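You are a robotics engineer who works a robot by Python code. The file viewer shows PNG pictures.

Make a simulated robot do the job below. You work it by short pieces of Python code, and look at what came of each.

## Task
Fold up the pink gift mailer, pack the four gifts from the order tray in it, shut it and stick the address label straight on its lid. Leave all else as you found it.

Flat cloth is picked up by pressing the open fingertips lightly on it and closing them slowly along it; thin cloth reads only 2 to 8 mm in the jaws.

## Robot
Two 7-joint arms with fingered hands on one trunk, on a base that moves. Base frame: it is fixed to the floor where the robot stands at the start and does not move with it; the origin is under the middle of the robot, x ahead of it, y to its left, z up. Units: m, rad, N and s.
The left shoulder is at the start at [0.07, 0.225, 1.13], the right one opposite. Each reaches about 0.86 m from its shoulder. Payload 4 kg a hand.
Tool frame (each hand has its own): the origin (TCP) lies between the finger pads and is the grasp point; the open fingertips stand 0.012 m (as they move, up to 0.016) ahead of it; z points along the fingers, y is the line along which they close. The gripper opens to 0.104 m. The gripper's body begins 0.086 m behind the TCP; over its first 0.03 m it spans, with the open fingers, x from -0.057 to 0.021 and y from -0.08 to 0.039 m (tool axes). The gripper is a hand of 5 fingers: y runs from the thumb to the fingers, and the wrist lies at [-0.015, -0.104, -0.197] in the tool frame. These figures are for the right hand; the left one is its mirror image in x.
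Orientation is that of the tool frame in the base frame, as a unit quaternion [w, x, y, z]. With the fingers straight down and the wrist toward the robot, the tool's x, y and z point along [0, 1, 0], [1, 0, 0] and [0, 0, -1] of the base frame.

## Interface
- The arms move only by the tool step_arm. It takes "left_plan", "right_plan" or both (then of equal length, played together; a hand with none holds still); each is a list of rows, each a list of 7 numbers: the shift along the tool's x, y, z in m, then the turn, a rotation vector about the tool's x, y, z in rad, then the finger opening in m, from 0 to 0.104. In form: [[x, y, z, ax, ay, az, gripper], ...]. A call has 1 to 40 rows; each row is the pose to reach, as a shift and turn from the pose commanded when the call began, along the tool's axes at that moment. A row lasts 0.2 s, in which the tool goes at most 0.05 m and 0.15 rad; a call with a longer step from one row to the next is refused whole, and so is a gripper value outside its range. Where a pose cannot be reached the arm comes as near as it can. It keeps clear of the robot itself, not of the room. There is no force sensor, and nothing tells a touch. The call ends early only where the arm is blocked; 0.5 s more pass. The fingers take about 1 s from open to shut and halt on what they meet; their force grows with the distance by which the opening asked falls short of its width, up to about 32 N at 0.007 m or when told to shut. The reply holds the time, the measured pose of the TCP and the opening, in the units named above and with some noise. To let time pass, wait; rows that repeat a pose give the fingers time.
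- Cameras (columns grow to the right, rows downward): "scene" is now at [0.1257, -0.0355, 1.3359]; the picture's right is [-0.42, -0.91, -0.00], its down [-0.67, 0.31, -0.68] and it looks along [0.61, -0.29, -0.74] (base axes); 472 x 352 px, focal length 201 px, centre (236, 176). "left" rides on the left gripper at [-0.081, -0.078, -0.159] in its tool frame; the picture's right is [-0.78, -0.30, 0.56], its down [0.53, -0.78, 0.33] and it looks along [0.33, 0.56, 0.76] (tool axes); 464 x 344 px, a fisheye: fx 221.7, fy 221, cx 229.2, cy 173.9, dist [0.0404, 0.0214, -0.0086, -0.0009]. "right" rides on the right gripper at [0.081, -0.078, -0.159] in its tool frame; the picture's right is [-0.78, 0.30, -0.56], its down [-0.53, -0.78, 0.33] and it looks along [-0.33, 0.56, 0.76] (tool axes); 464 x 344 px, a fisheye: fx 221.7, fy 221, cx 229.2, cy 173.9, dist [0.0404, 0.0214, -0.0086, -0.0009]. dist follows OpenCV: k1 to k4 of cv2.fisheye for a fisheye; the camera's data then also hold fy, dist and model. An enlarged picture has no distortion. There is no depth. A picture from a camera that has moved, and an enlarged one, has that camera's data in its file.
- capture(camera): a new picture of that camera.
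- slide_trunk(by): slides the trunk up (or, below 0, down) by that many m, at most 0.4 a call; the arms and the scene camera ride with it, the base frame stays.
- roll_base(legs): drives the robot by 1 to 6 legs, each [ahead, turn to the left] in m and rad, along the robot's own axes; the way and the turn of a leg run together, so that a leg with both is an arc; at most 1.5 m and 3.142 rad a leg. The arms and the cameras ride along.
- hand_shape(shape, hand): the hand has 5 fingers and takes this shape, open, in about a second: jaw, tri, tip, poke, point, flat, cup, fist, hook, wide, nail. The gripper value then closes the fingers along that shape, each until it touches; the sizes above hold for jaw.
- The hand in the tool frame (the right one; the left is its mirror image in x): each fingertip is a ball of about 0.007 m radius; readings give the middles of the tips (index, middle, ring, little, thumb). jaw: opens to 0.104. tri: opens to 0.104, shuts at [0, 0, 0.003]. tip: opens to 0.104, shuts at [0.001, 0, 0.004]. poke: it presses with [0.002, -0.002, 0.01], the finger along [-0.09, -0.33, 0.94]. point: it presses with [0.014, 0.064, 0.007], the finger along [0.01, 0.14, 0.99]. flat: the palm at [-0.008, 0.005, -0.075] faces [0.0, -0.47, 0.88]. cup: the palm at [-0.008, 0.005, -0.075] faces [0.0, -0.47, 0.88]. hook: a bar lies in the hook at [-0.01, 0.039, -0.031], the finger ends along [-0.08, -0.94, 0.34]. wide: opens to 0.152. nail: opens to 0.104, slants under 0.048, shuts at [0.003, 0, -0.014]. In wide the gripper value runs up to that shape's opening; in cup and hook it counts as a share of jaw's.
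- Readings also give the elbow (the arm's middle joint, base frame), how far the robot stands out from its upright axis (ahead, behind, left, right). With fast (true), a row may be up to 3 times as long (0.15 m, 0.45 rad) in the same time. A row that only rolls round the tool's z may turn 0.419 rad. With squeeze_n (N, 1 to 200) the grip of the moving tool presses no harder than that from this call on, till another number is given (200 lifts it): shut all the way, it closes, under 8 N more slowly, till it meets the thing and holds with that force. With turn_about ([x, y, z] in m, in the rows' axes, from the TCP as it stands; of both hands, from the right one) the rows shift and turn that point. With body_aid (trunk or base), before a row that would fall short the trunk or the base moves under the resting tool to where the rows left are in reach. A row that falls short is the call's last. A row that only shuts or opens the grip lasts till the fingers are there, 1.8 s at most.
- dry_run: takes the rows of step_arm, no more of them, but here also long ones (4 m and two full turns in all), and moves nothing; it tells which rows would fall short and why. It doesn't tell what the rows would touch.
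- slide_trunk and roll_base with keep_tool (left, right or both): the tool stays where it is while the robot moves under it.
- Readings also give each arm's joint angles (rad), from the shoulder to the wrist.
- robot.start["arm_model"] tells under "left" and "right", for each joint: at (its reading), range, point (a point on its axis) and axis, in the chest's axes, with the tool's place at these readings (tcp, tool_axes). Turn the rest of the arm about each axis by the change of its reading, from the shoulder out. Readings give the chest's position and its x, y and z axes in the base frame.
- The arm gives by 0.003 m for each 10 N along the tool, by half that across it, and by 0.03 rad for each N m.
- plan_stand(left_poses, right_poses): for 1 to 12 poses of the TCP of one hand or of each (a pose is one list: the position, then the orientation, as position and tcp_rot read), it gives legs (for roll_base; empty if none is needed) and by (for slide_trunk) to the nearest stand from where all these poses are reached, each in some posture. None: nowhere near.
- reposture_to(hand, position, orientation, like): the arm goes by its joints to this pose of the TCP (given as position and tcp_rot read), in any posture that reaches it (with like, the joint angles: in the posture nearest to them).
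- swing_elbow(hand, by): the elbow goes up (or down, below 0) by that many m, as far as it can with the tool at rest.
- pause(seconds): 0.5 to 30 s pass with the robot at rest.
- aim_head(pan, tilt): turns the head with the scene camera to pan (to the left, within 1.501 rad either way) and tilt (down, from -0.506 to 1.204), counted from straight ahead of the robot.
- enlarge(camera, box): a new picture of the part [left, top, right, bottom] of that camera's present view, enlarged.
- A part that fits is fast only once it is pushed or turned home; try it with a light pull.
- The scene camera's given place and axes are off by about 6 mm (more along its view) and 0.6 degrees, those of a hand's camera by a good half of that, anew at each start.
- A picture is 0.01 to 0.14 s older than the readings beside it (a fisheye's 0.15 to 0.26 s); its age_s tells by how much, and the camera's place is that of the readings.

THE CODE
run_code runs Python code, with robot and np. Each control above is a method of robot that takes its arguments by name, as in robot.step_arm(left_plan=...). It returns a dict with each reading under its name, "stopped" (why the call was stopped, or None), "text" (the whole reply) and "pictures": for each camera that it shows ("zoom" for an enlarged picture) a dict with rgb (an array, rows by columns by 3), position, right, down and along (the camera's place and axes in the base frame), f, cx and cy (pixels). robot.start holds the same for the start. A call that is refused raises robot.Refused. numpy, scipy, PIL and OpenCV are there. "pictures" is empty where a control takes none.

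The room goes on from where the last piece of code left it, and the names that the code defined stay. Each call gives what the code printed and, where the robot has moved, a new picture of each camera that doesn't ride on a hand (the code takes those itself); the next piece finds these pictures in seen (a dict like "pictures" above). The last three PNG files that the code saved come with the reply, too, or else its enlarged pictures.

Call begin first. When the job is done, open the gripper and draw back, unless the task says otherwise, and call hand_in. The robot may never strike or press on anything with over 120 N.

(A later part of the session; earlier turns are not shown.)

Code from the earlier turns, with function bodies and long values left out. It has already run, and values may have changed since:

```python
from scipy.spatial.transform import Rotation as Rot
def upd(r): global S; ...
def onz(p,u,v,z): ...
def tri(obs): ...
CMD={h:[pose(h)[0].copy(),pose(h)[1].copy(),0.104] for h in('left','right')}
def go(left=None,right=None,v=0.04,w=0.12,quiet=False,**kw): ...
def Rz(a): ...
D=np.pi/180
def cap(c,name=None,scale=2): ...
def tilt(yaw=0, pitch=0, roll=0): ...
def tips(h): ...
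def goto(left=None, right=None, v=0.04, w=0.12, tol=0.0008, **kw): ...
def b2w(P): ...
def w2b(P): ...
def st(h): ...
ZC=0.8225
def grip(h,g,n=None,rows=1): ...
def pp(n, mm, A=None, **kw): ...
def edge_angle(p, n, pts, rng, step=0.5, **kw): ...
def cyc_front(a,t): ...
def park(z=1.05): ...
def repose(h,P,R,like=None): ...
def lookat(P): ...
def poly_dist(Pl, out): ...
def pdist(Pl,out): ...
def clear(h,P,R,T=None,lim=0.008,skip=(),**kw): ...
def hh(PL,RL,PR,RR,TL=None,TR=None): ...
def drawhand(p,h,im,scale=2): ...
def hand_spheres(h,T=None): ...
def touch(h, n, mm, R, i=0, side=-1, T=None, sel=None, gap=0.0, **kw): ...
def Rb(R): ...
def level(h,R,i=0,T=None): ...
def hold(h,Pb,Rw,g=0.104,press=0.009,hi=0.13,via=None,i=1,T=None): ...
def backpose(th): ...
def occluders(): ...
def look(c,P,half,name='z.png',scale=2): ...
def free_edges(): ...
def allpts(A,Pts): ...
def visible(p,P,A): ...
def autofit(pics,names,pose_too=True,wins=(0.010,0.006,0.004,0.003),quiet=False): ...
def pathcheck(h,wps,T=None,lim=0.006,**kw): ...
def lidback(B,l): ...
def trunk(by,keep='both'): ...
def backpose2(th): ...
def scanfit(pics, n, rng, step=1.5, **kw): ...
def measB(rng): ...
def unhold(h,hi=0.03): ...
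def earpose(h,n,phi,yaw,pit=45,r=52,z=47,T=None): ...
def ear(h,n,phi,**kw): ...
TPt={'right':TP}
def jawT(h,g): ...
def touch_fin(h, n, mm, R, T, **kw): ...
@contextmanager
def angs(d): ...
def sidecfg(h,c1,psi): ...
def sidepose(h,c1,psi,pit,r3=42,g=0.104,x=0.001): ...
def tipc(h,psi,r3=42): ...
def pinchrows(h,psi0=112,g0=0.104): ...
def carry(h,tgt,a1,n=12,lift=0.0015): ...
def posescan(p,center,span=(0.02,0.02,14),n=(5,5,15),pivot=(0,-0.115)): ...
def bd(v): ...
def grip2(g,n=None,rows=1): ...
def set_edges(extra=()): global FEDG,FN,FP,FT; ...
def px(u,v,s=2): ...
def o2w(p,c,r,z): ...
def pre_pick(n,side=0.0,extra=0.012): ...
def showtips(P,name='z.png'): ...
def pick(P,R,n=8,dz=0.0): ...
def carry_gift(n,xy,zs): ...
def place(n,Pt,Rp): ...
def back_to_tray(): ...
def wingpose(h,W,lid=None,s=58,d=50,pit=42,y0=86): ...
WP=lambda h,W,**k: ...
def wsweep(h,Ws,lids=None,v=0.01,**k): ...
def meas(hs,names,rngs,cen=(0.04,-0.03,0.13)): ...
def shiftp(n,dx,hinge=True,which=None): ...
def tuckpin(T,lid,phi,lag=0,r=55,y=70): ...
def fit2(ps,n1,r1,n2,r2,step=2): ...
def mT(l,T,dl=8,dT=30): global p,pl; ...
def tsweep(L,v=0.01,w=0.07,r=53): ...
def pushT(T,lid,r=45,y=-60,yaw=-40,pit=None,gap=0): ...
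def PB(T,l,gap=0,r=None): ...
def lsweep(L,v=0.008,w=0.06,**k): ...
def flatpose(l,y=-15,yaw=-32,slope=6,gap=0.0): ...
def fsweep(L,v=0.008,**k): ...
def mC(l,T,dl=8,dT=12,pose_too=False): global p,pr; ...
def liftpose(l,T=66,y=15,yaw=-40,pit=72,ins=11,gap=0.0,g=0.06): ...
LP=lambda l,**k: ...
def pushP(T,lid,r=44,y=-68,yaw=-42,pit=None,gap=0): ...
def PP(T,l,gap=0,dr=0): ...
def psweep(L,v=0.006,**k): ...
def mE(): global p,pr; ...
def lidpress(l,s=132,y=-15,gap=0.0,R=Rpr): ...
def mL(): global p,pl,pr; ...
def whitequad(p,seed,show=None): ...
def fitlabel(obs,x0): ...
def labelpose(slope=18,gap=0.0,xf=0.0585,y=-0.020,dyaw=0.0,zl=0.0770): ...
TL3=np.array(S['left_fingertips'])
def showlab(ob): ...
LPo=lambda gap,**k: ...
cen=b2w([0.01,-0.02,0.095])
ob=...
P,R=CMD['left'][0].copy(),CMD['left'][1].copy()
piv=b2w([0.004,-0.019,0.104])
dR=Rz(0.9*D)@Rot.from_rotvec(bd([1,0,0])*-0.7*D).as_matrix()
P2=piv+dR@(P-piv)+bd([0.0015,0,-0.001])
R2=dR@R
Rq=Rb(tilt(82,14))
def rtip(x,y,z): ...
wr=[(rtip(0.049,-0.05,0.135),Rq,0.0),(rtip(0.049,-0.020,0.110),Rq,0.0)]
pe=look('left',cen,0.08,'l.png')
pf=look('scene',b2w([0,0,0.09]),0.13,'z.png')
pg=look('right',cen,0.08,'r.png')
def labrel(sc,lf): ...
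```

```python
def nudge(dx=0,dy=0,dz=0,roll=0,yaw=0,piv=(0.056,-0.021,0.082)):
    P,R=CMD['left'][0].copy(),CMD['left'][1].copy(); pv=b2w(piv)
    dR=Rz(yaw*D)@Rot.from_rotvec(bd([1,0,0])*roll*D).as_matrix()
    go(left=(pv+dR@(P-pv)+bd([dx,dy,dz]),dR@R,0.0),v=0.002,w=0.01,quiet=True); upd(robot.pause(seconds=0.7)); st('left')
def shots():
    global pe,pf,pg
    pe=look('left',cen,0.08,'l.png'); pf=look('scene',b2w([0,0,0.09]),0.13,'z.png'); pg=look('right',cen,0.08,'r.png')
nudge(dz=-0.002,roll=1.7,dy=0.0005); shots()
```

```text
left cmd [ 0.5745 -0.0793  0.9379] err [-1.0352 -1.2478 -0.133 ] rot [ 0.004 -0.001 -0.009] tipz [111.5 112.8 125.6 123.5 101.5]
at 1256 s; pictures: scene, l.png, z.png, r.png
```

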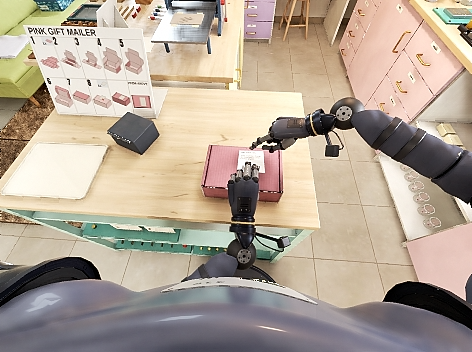

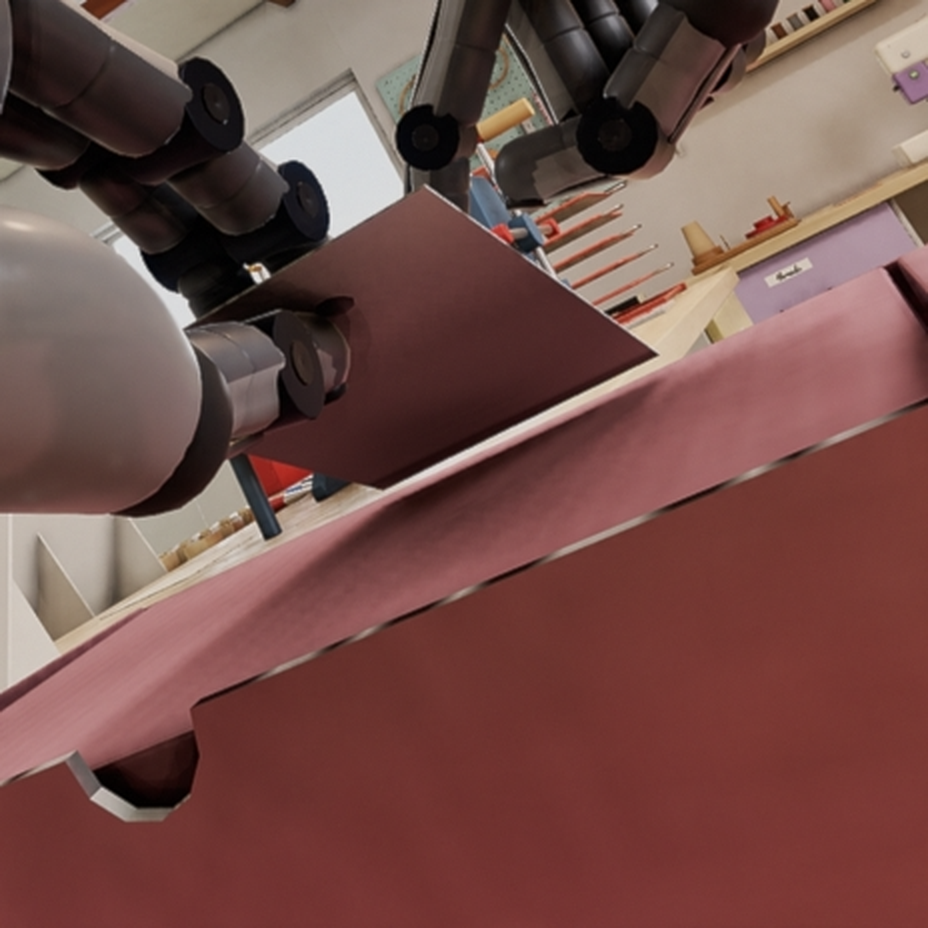

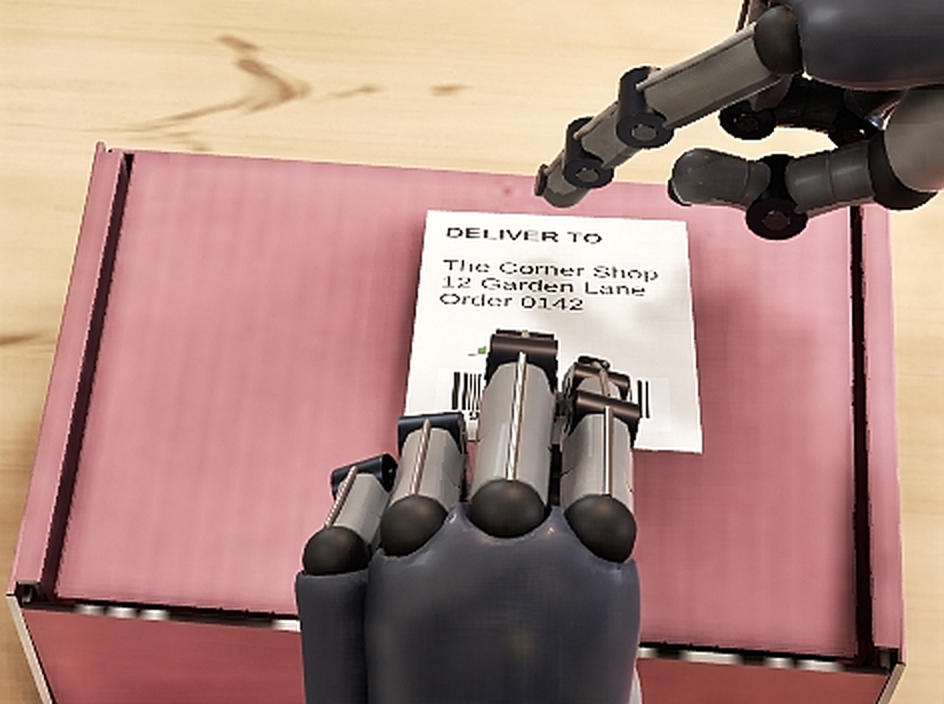

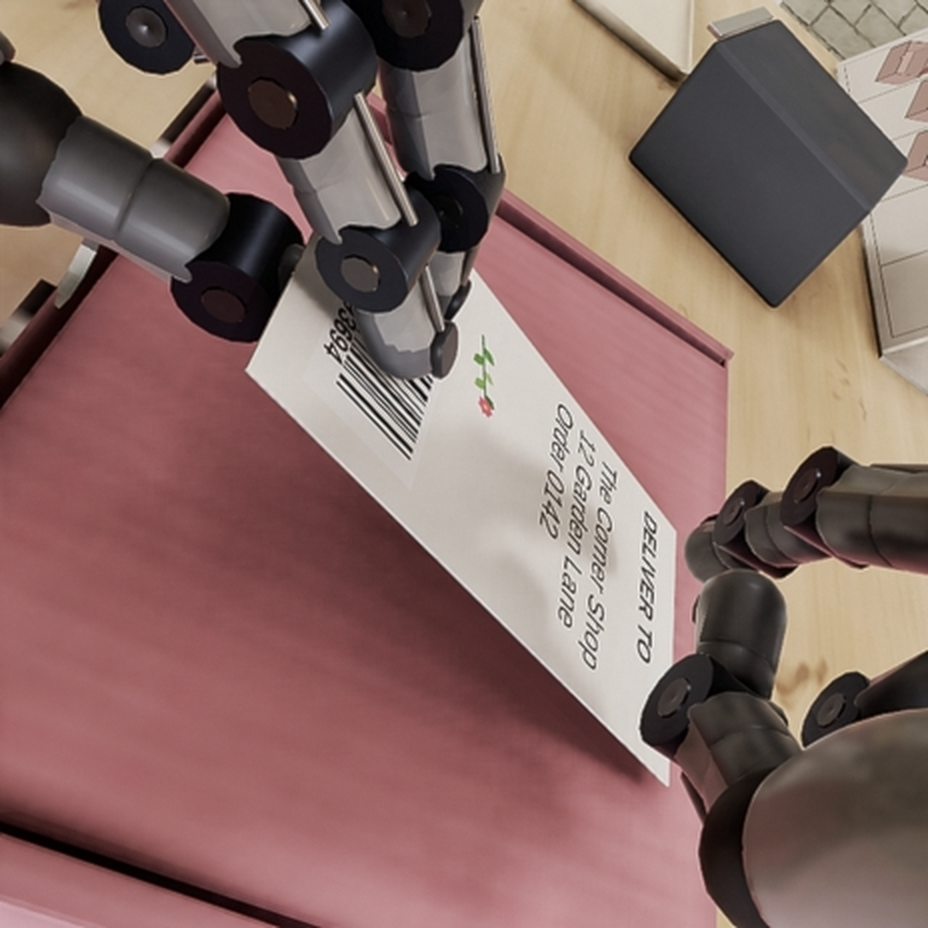

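```python
labrel({'TL':(427,211),'TR':(686,222),'BR':(702,453)},{'BR':(424,185),'TR':(659,355),'TL':(383,489)})
for k,u,v,z in(('TL',676,531,0.0815),('TR',668,785,0.083)): print('right cam',k,(w2b(onz(pg,*px(u,v),ZC+z))*1000).round(1))
nudge(dz=-0.0035,roll=0.6,yaw=-0.8,dx=-0.0005); shots()
```

```text
TL [56.3 18.2 81.9] [0.0009, 0.0009]
TR [ 57.9 -56.7  82.5] [0.0013, 0.0013]
BR [-46.  -58.  124.7] [0.0009, 0.0009]
yaw far 1.25 yaw side 0.72 roll -0.51 mid [ 57.1 -19.3  82.2]
right cam TL [61.2 18.5 81.5]
right cam TR [ 62.4 -57.2  83. ]
left cmd [ 0.574  -0.0785  0.9344] err [-0.5744 -1.4924  1.1622] rot [-0.002 -0.003 -0.004] tipz [109.2 110.2 123.3 121.4  99.3]
at 1257 s; pictures: scene, l.png, z.png, r.png
```

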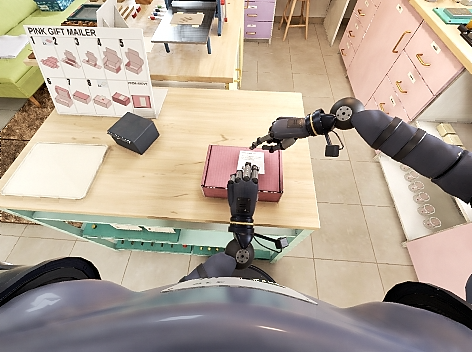

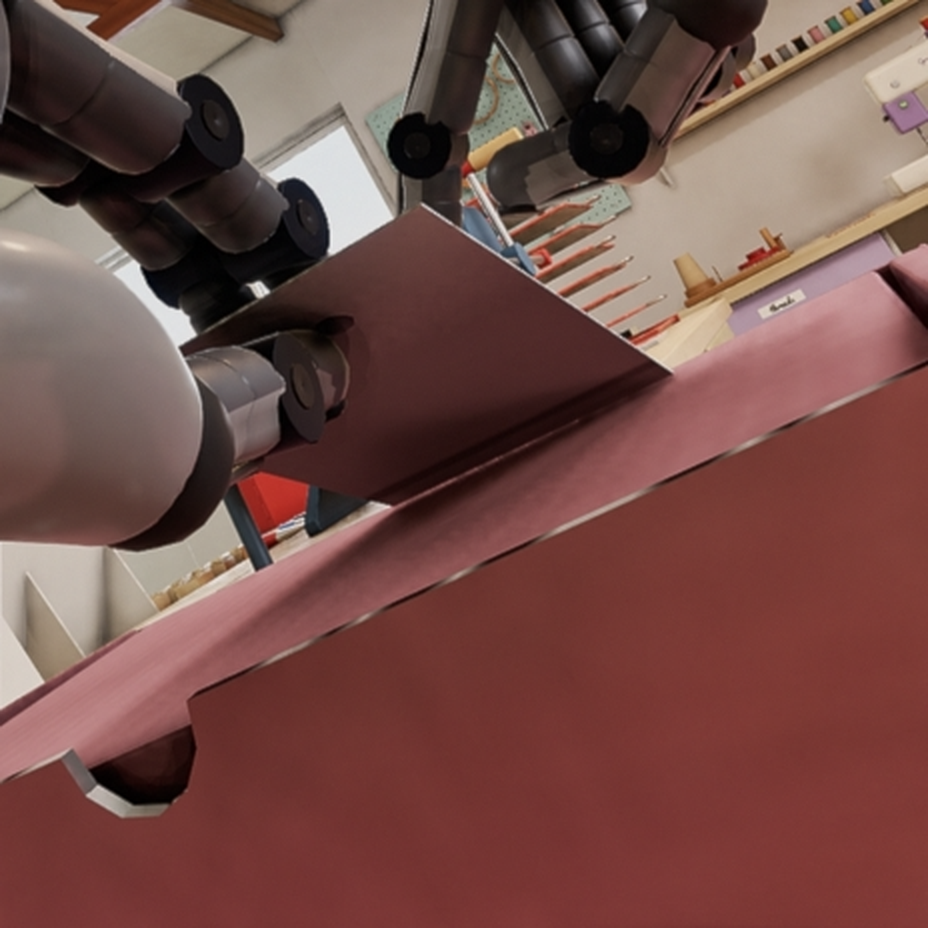

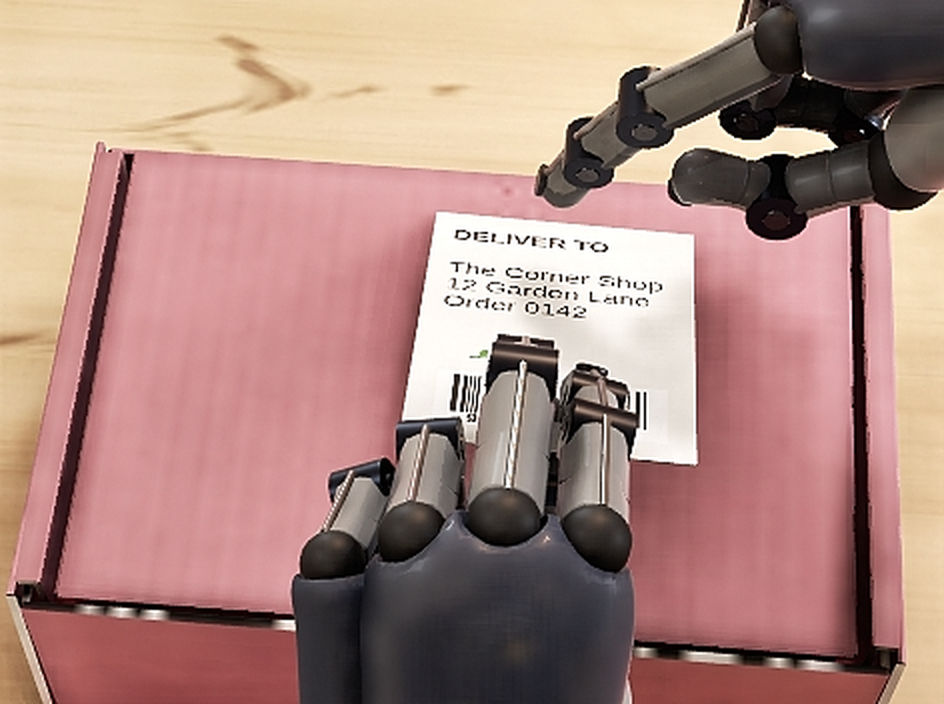

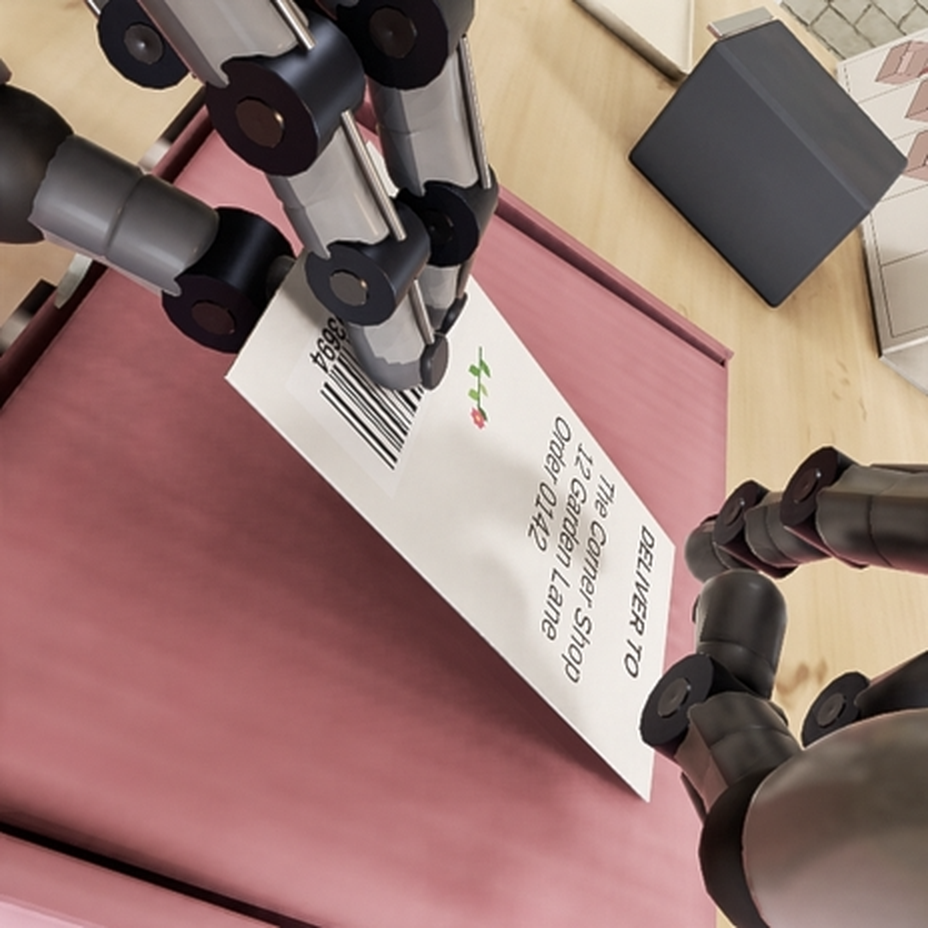

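```python
labrel({'TL':(437,212),'TR':(694,235),'BR':(697,464)},{'BR':(421,204),'TR':(674,374),'TL':(391,505)})
for k,u,v,z in(('TL',675,548,0.078),('TR',649,801,0.078)): print('right cam',k,(w2b(onz(pg,*px(u,v),ZC+z))*1000).round(1))
nudge(yaw=0.7); shots()
```

```text
TL [57.4 15.9 79.8] [0.0016, 0.0016]
TR [ 56.7 -59.2  78.1] [0.0017, 0.0017]
BR [-47.3 -56.7 121.2] [0.0015, 0.0015]
yaw far -0.51 yaw side -1.38 roll 1.26 mid [ 57.  -21.6  78.9]
right cam TL [63.7 17.  78. ]
right cam TR [ 61.5 -58.9  78. ]
left cmd [ 0.574  -0.0795  0.9344] err [-1.5419 -1.1918  0.8622] rot [-0.002 -0.004 -0.002] tipz [108.9 109.9 123.1 121.1  99. ]
at 1259 s; pictures: scene, l.png, z.png, r.png
```

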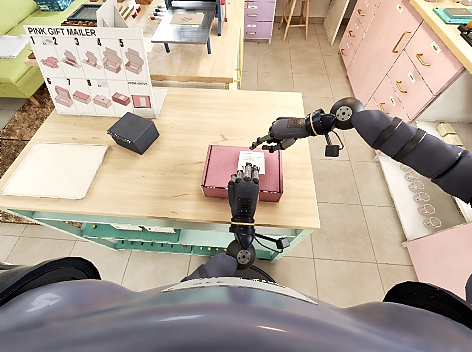

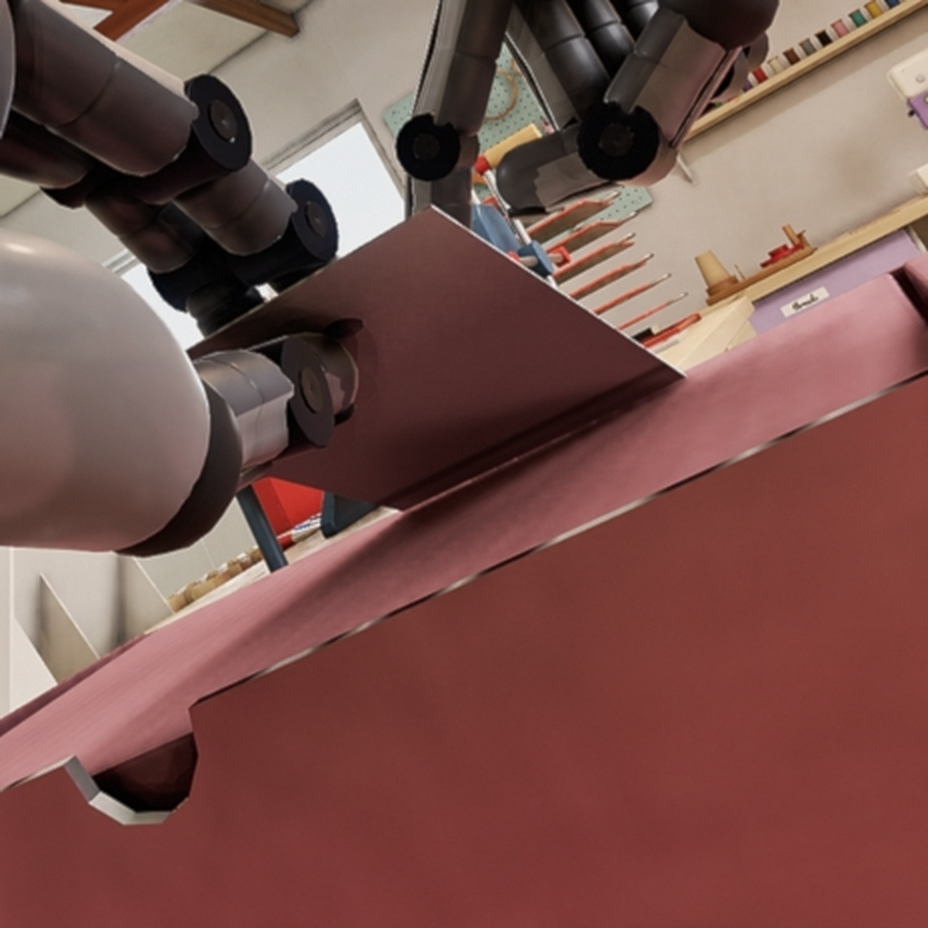

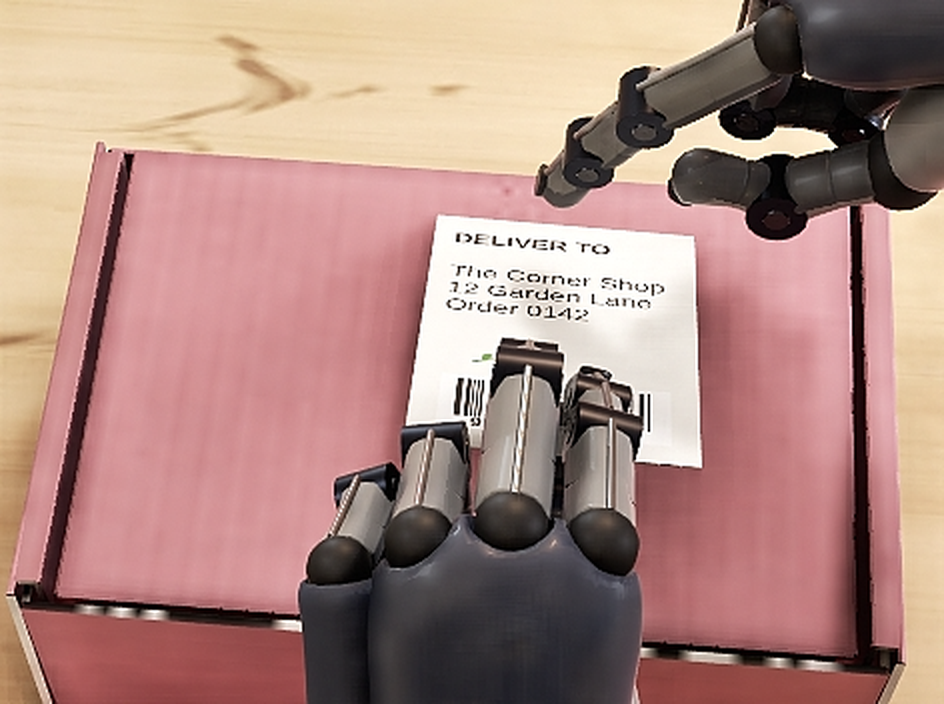

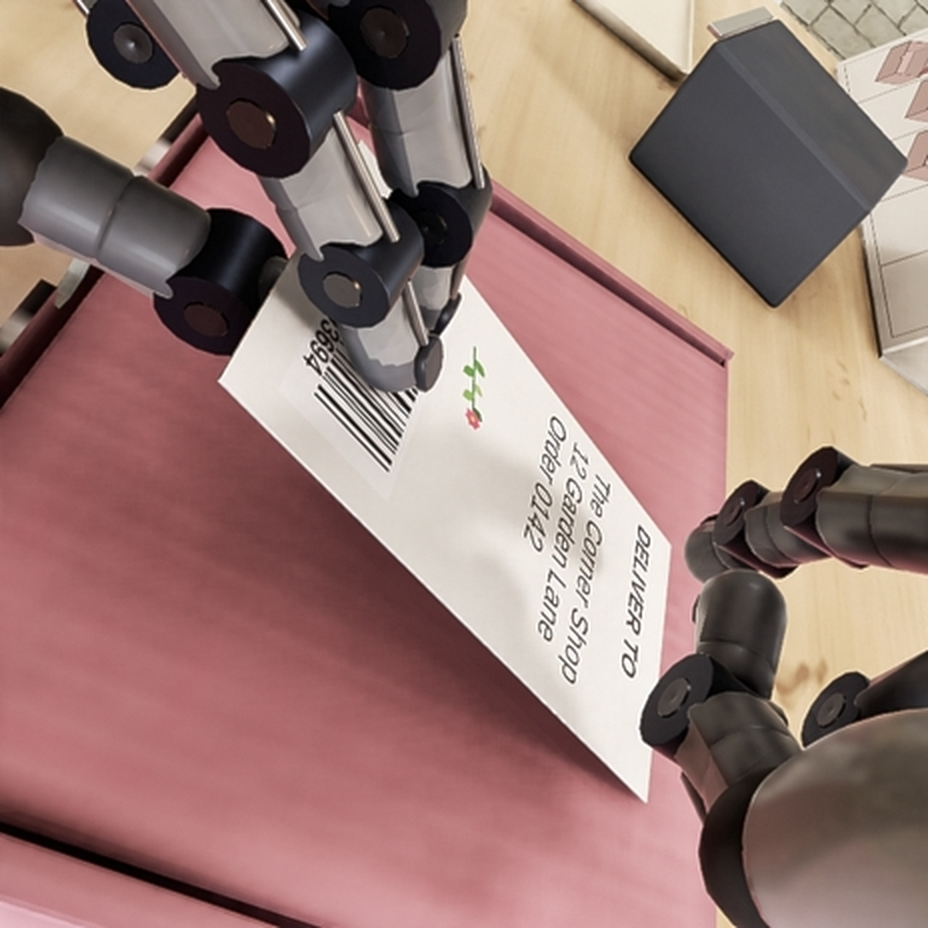

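```python
nudge(dz=-0.003,dx=0.0005,dy=0.001)
go(right=(rtip(0.050,-0.020,0.094),Rq,0.0),v=0.004,quiet=True); st('right')
go(right=(rtip(0.050,-0.020,0.0845),Rq,0.0),v=0.002,quiet=True); upd(robot.pause(seconds=0.5)); st('right'); st('left')
print((w2b(tips('right'))[0]*1000).round(1)); shots()
```

```text
left cmd [ 0.5745 -0.0785  0.9314] err [-0.0596 -0.3258 -0.3378] rot [-0.004 -0.005 -0.003] tipz [104.7 105.7 118.7 116.8  94.8]
right cmd [ 0.6595 -0.1431  0.9009] err [-1.053  -1.6151  0.3566] rot [-0.003 -0.006 -0.001] tipz [ 87.  125.8 130.4 134.1 106. ]
right cmd [ 0.6595 -0.1431  0.8914] err [-0.5539 -0.9144  0.1566] rot [-0.007 -0.005  0.001] tipz [ 78.8 116.  120.6 124.3  96.4]
left cmd [ 0.5745 -0.0785  0.9314] err [-0.2813 -0.2964 -0.3378] rot [-0.003 -0.003 -0.004] tipz [104.7 105.9 118.8 116.8  94.8]
[ 48.8 -19.2  85.8]
at 1263 s; pictures: scene, l.png, z.png, r.png
```

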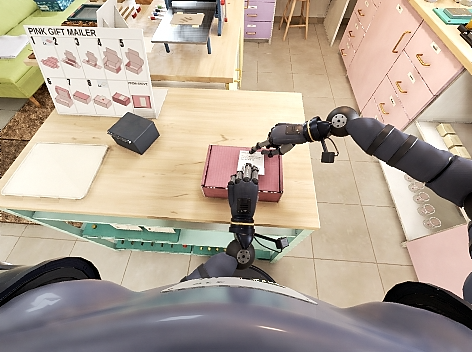

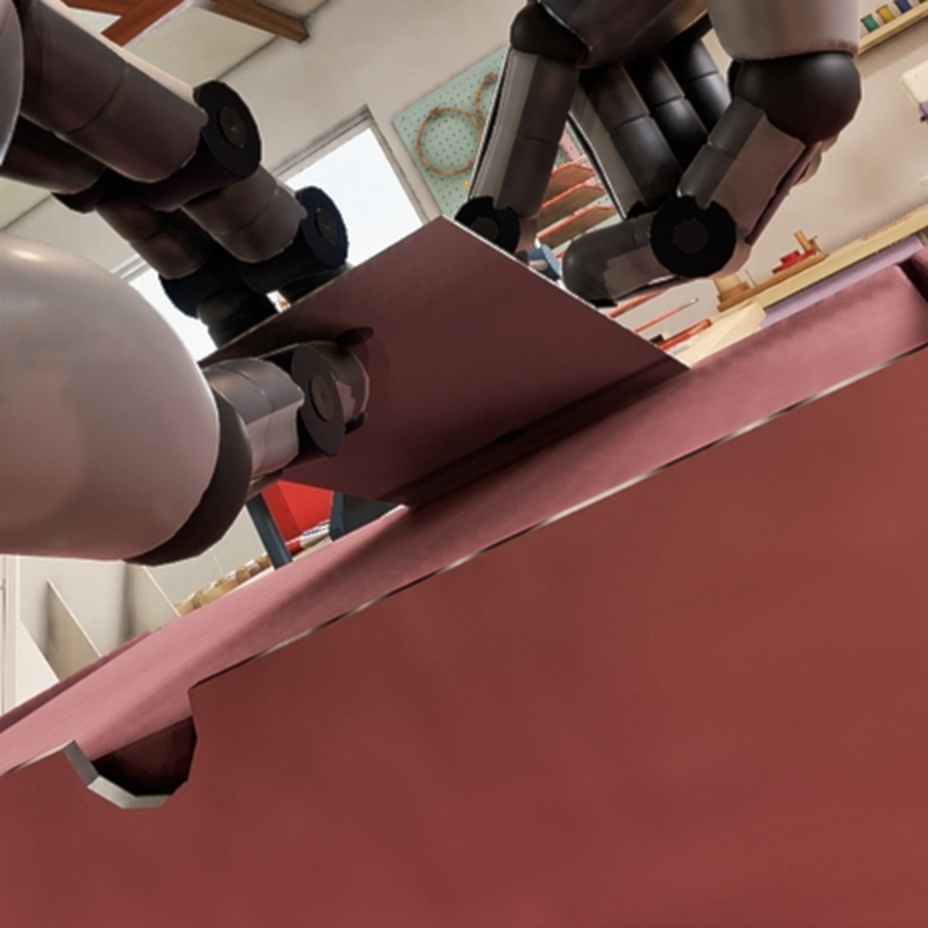

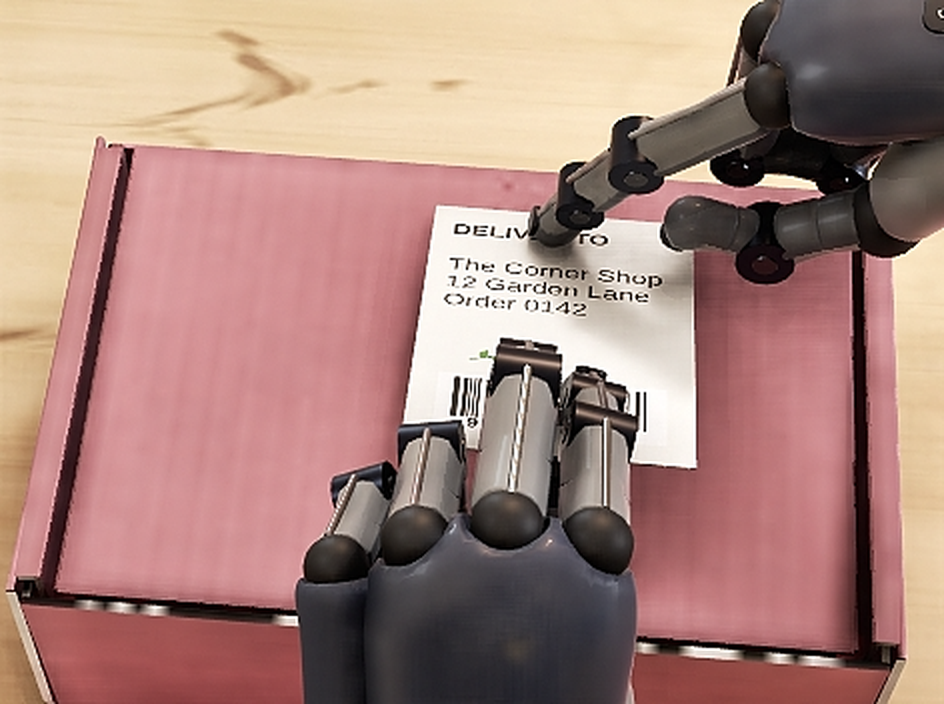

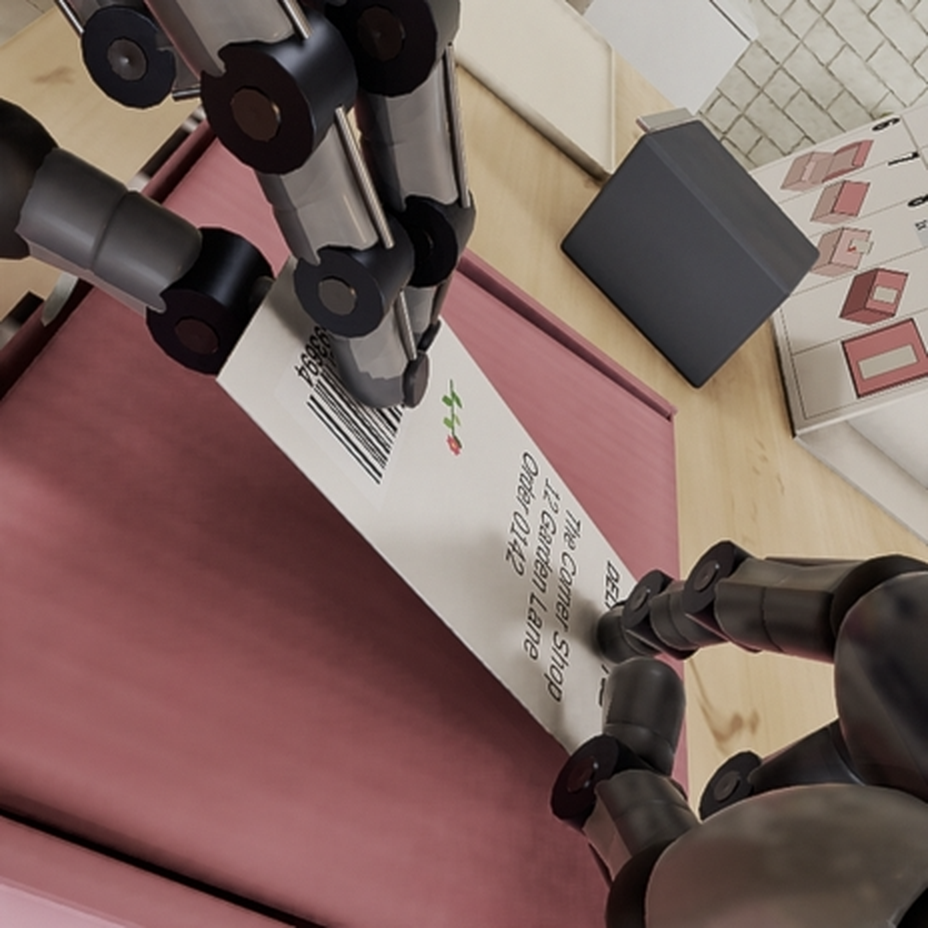

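```python
go(right=(CMD['right'][0]-[0,0,0.0025],),v=0.002,quiet=True); st('right')
grip('left',0.008,rows=2); upd(robot.pause(seconds=0.5)); st('left'); st('right'); shots()
```

```text
right cmd [ 0.6595 -0.1431  0.8889] err [-0.3416  0.0048  2.2566] rot [-0.009 -0.004  0.001] tipz [ 78.5 115.5 120.2 123.8  96.1]
left gap 0.0077 [[-0.008, 0.0106, 0.0036], [0.0084, 0.0102, 0.0045], [0.0253, -0.0033, -0.0661], [0.0364, -0.0065, -0.0701], [-0.0002, -0.0123, 0.003]]
left cmd [ 0.5745 -0.0785  0.9314] err [-0.5029 -0.2669 -0.1378] rot [-0.001 -0.006 -0.003] tipz [110.9 109.9 119.1 117.1  90.6]
right cmd [ 0.6595 -0.1431  0.8889] err [-0.3447  0.321   2.3566] rot [-0.013 -0.004  0.002] tipz [ 77.5 115.5 120.1 123.8  96.3]
at 1266 s; pictures: scene, l.png, z.png, r.png
```

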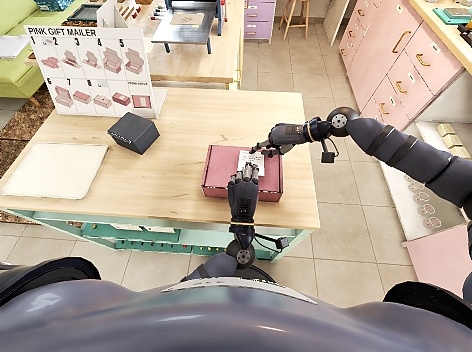

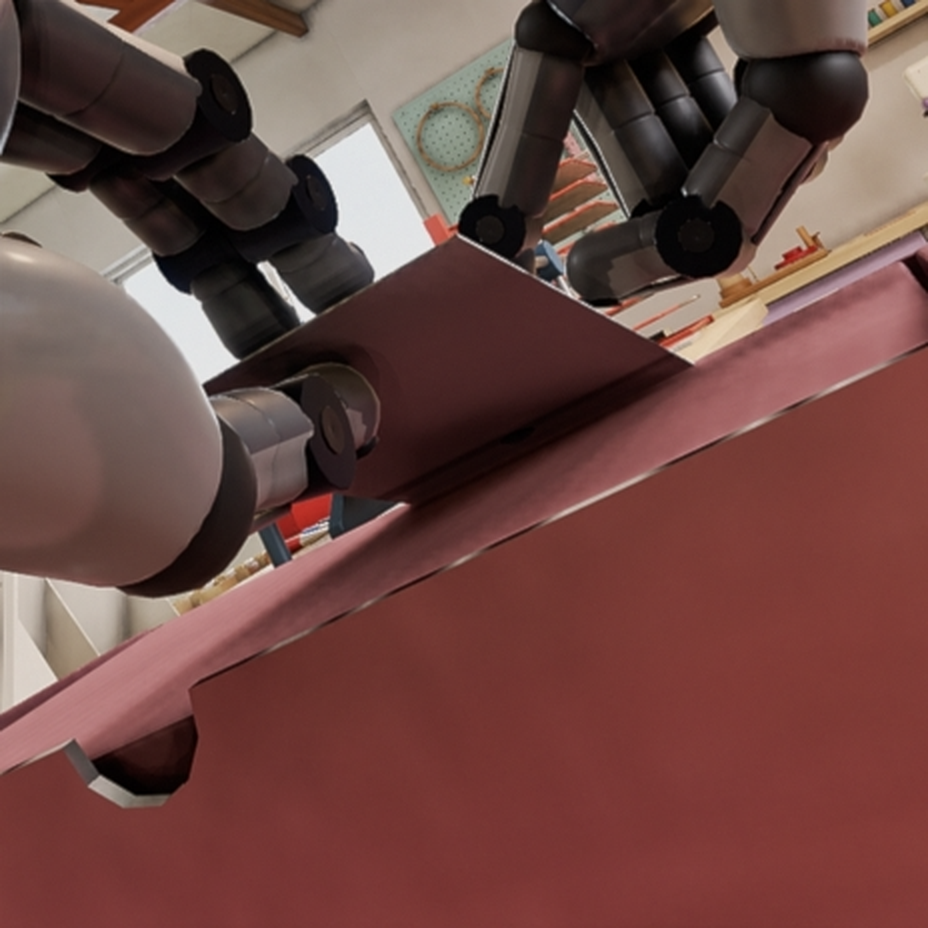

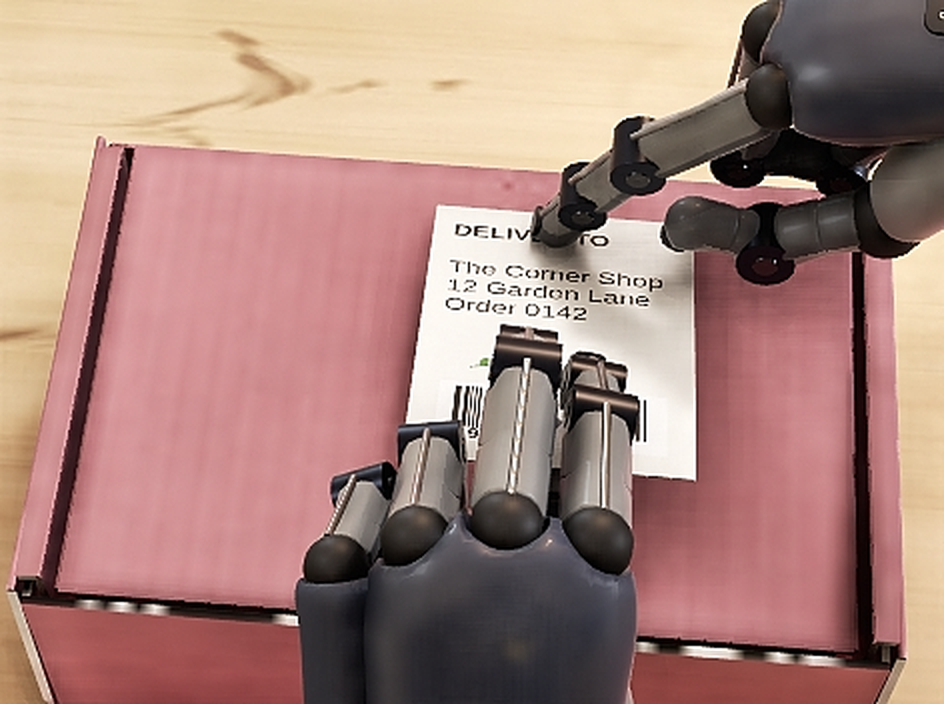

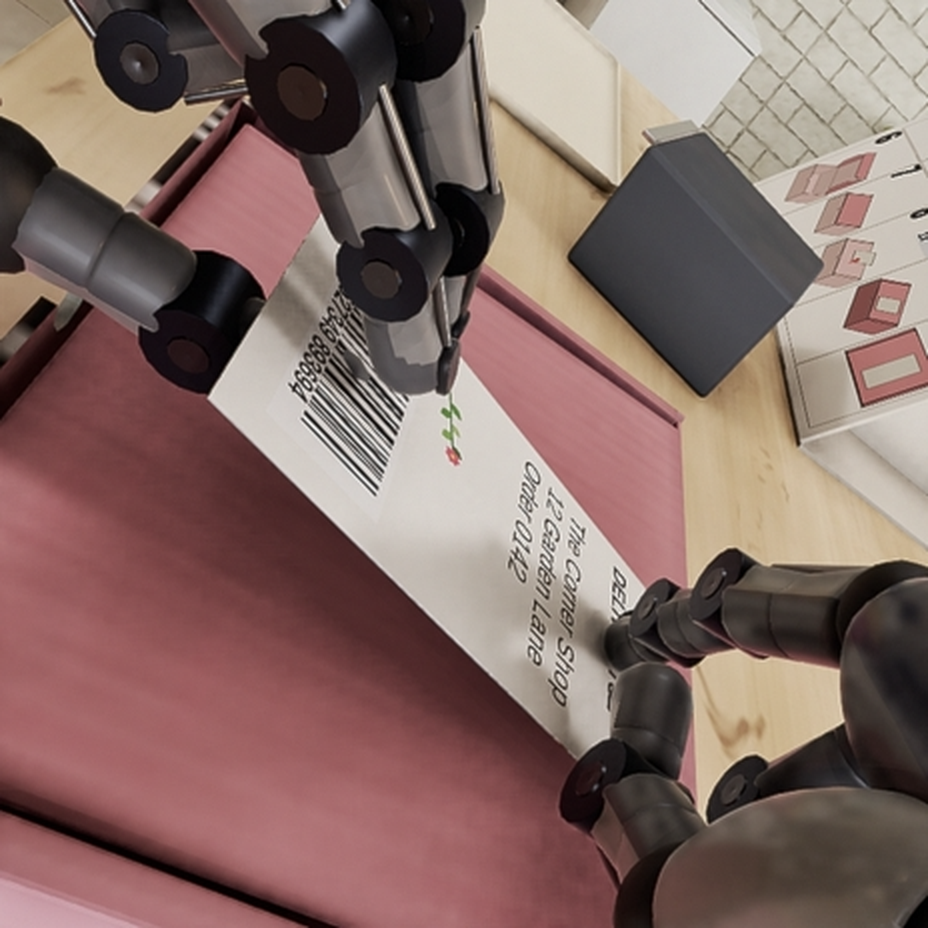

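```python
PL,RL_=CMD['left'][0].copy(),CMD['left'][1].copy(); PR=CMD['right'][0].copy()
go(left=[(PL+bd([-0.016,0,0]),RL_,0.008),(PL+bd([-0.026,0,0]),RL_,0.008),(PL+bd([-0.038,0,0.003]),RL_,0.008)],
   right=[(PR-[0,0,0.001],Rq,0.0),(PR-[0,0,0.003],Rq,0.0),(PR-[0,0,0.0045],Rq,0.0)],v=0.002,quiet=True)
upd(robot.pause(seconds=0.7)); st('left'); st('right'); shots()
```

```text
left cmd [ 0.5365 -0.0776  0.9344] err [-2.102  -1.6779 -0.0378] rot [-0.002 -0.004 -0.002] tipz [114.1 113.7 115.5 116.2  92.9]
right cmd [ 0.6595 -0.1431  0.8844] err [-0.5989  0.445   1.0566] rot [-0.014 -0.005  0.002] tipz [ 71.5 109.7 114.4 118.   90.5]
at 1272 s; pictures: scene, l.png, z.png, r.png
```

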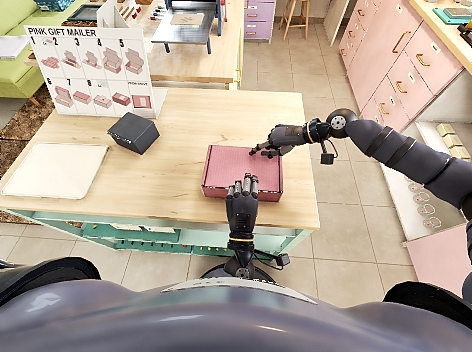

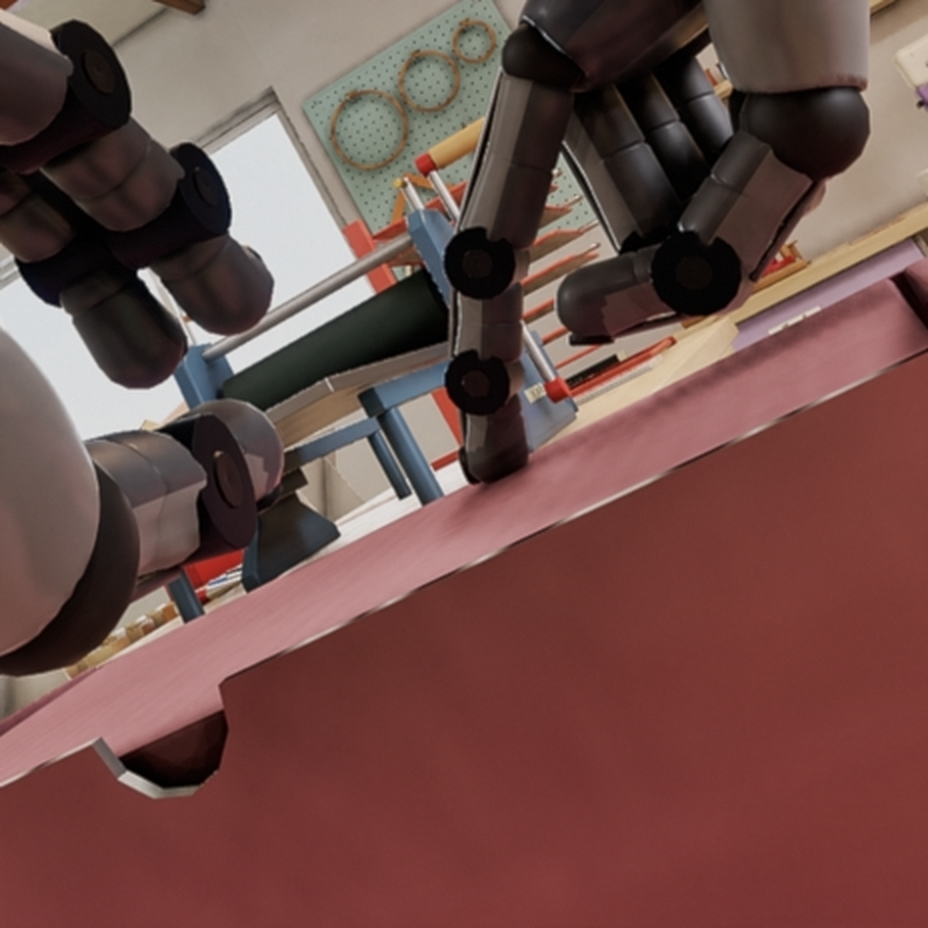

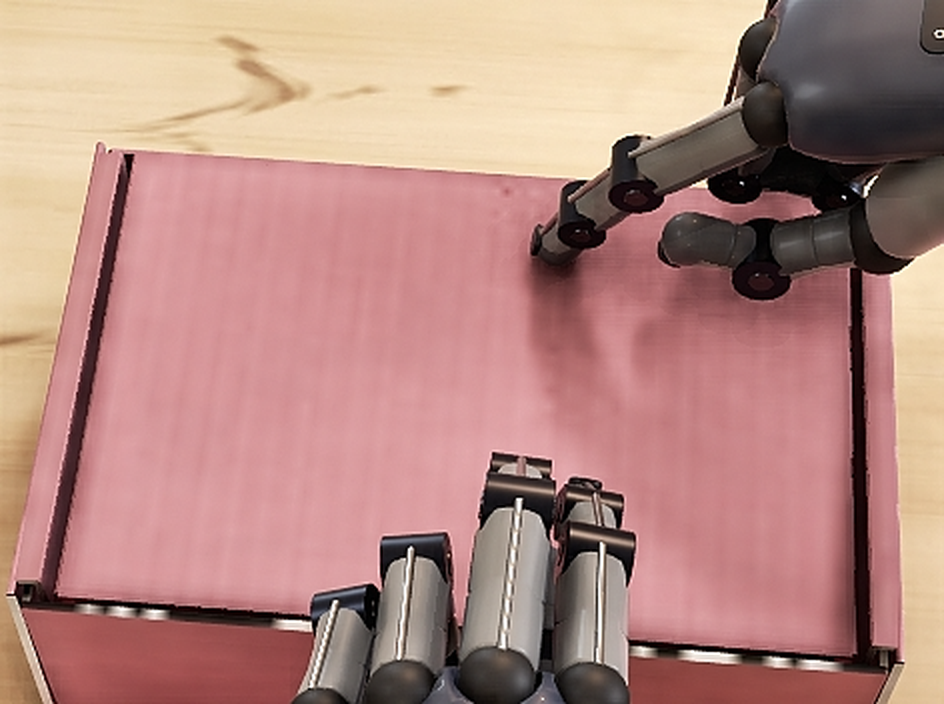

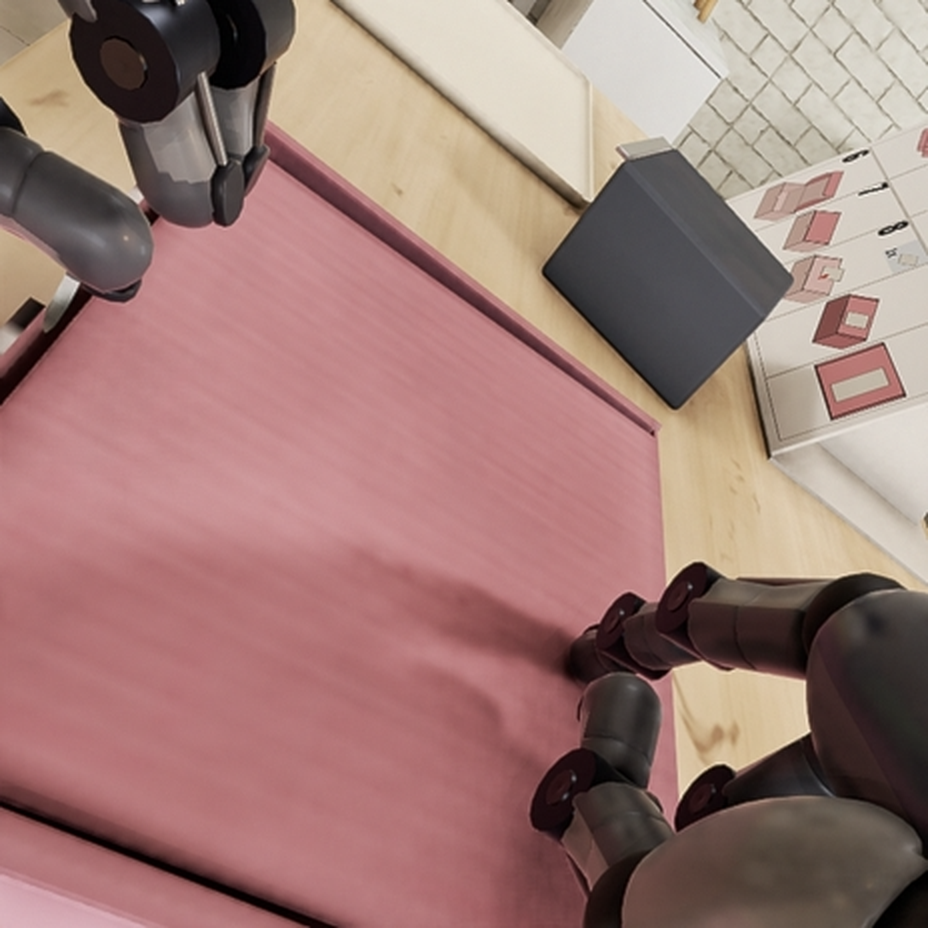

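```python
go(right=(CMD['right'][0]+[0,0,0.004],),v=0.001,quiet=True); upd(robot.pause(seconds=0.7)); st('right')
a=look('scene',b2w([0,0,0.09]),0.13,'r.png')
go(right=(CMD['right'][0]+[0,0,0.010],),v=0.002,quiet=True); upd(robot.pause(seconds=1.0)); st('right')
pf=look('scene',b2w([0,0,0.09]),0.13,'z.png'); cap('scene','l.png')
```

```text
right cmd [ 0.6595 -0.1431  0.8884] err [-1.1863 -0.9207 -0.8434] rot [-0.005 -0.005  0.001] tipz [ 73.1 112.  116.7 120.4  92.4]
right cmd [ 0.6595 -0.1431  0.8984] err [-0.1587  0.7023 -1.4434] rot [ 0.001 -0.006 -0.003] tipz [ 82.1 121.6 126.3 130.  101.6]
at 1276 s; pictures: scene, r.png, z.png, l.png
```

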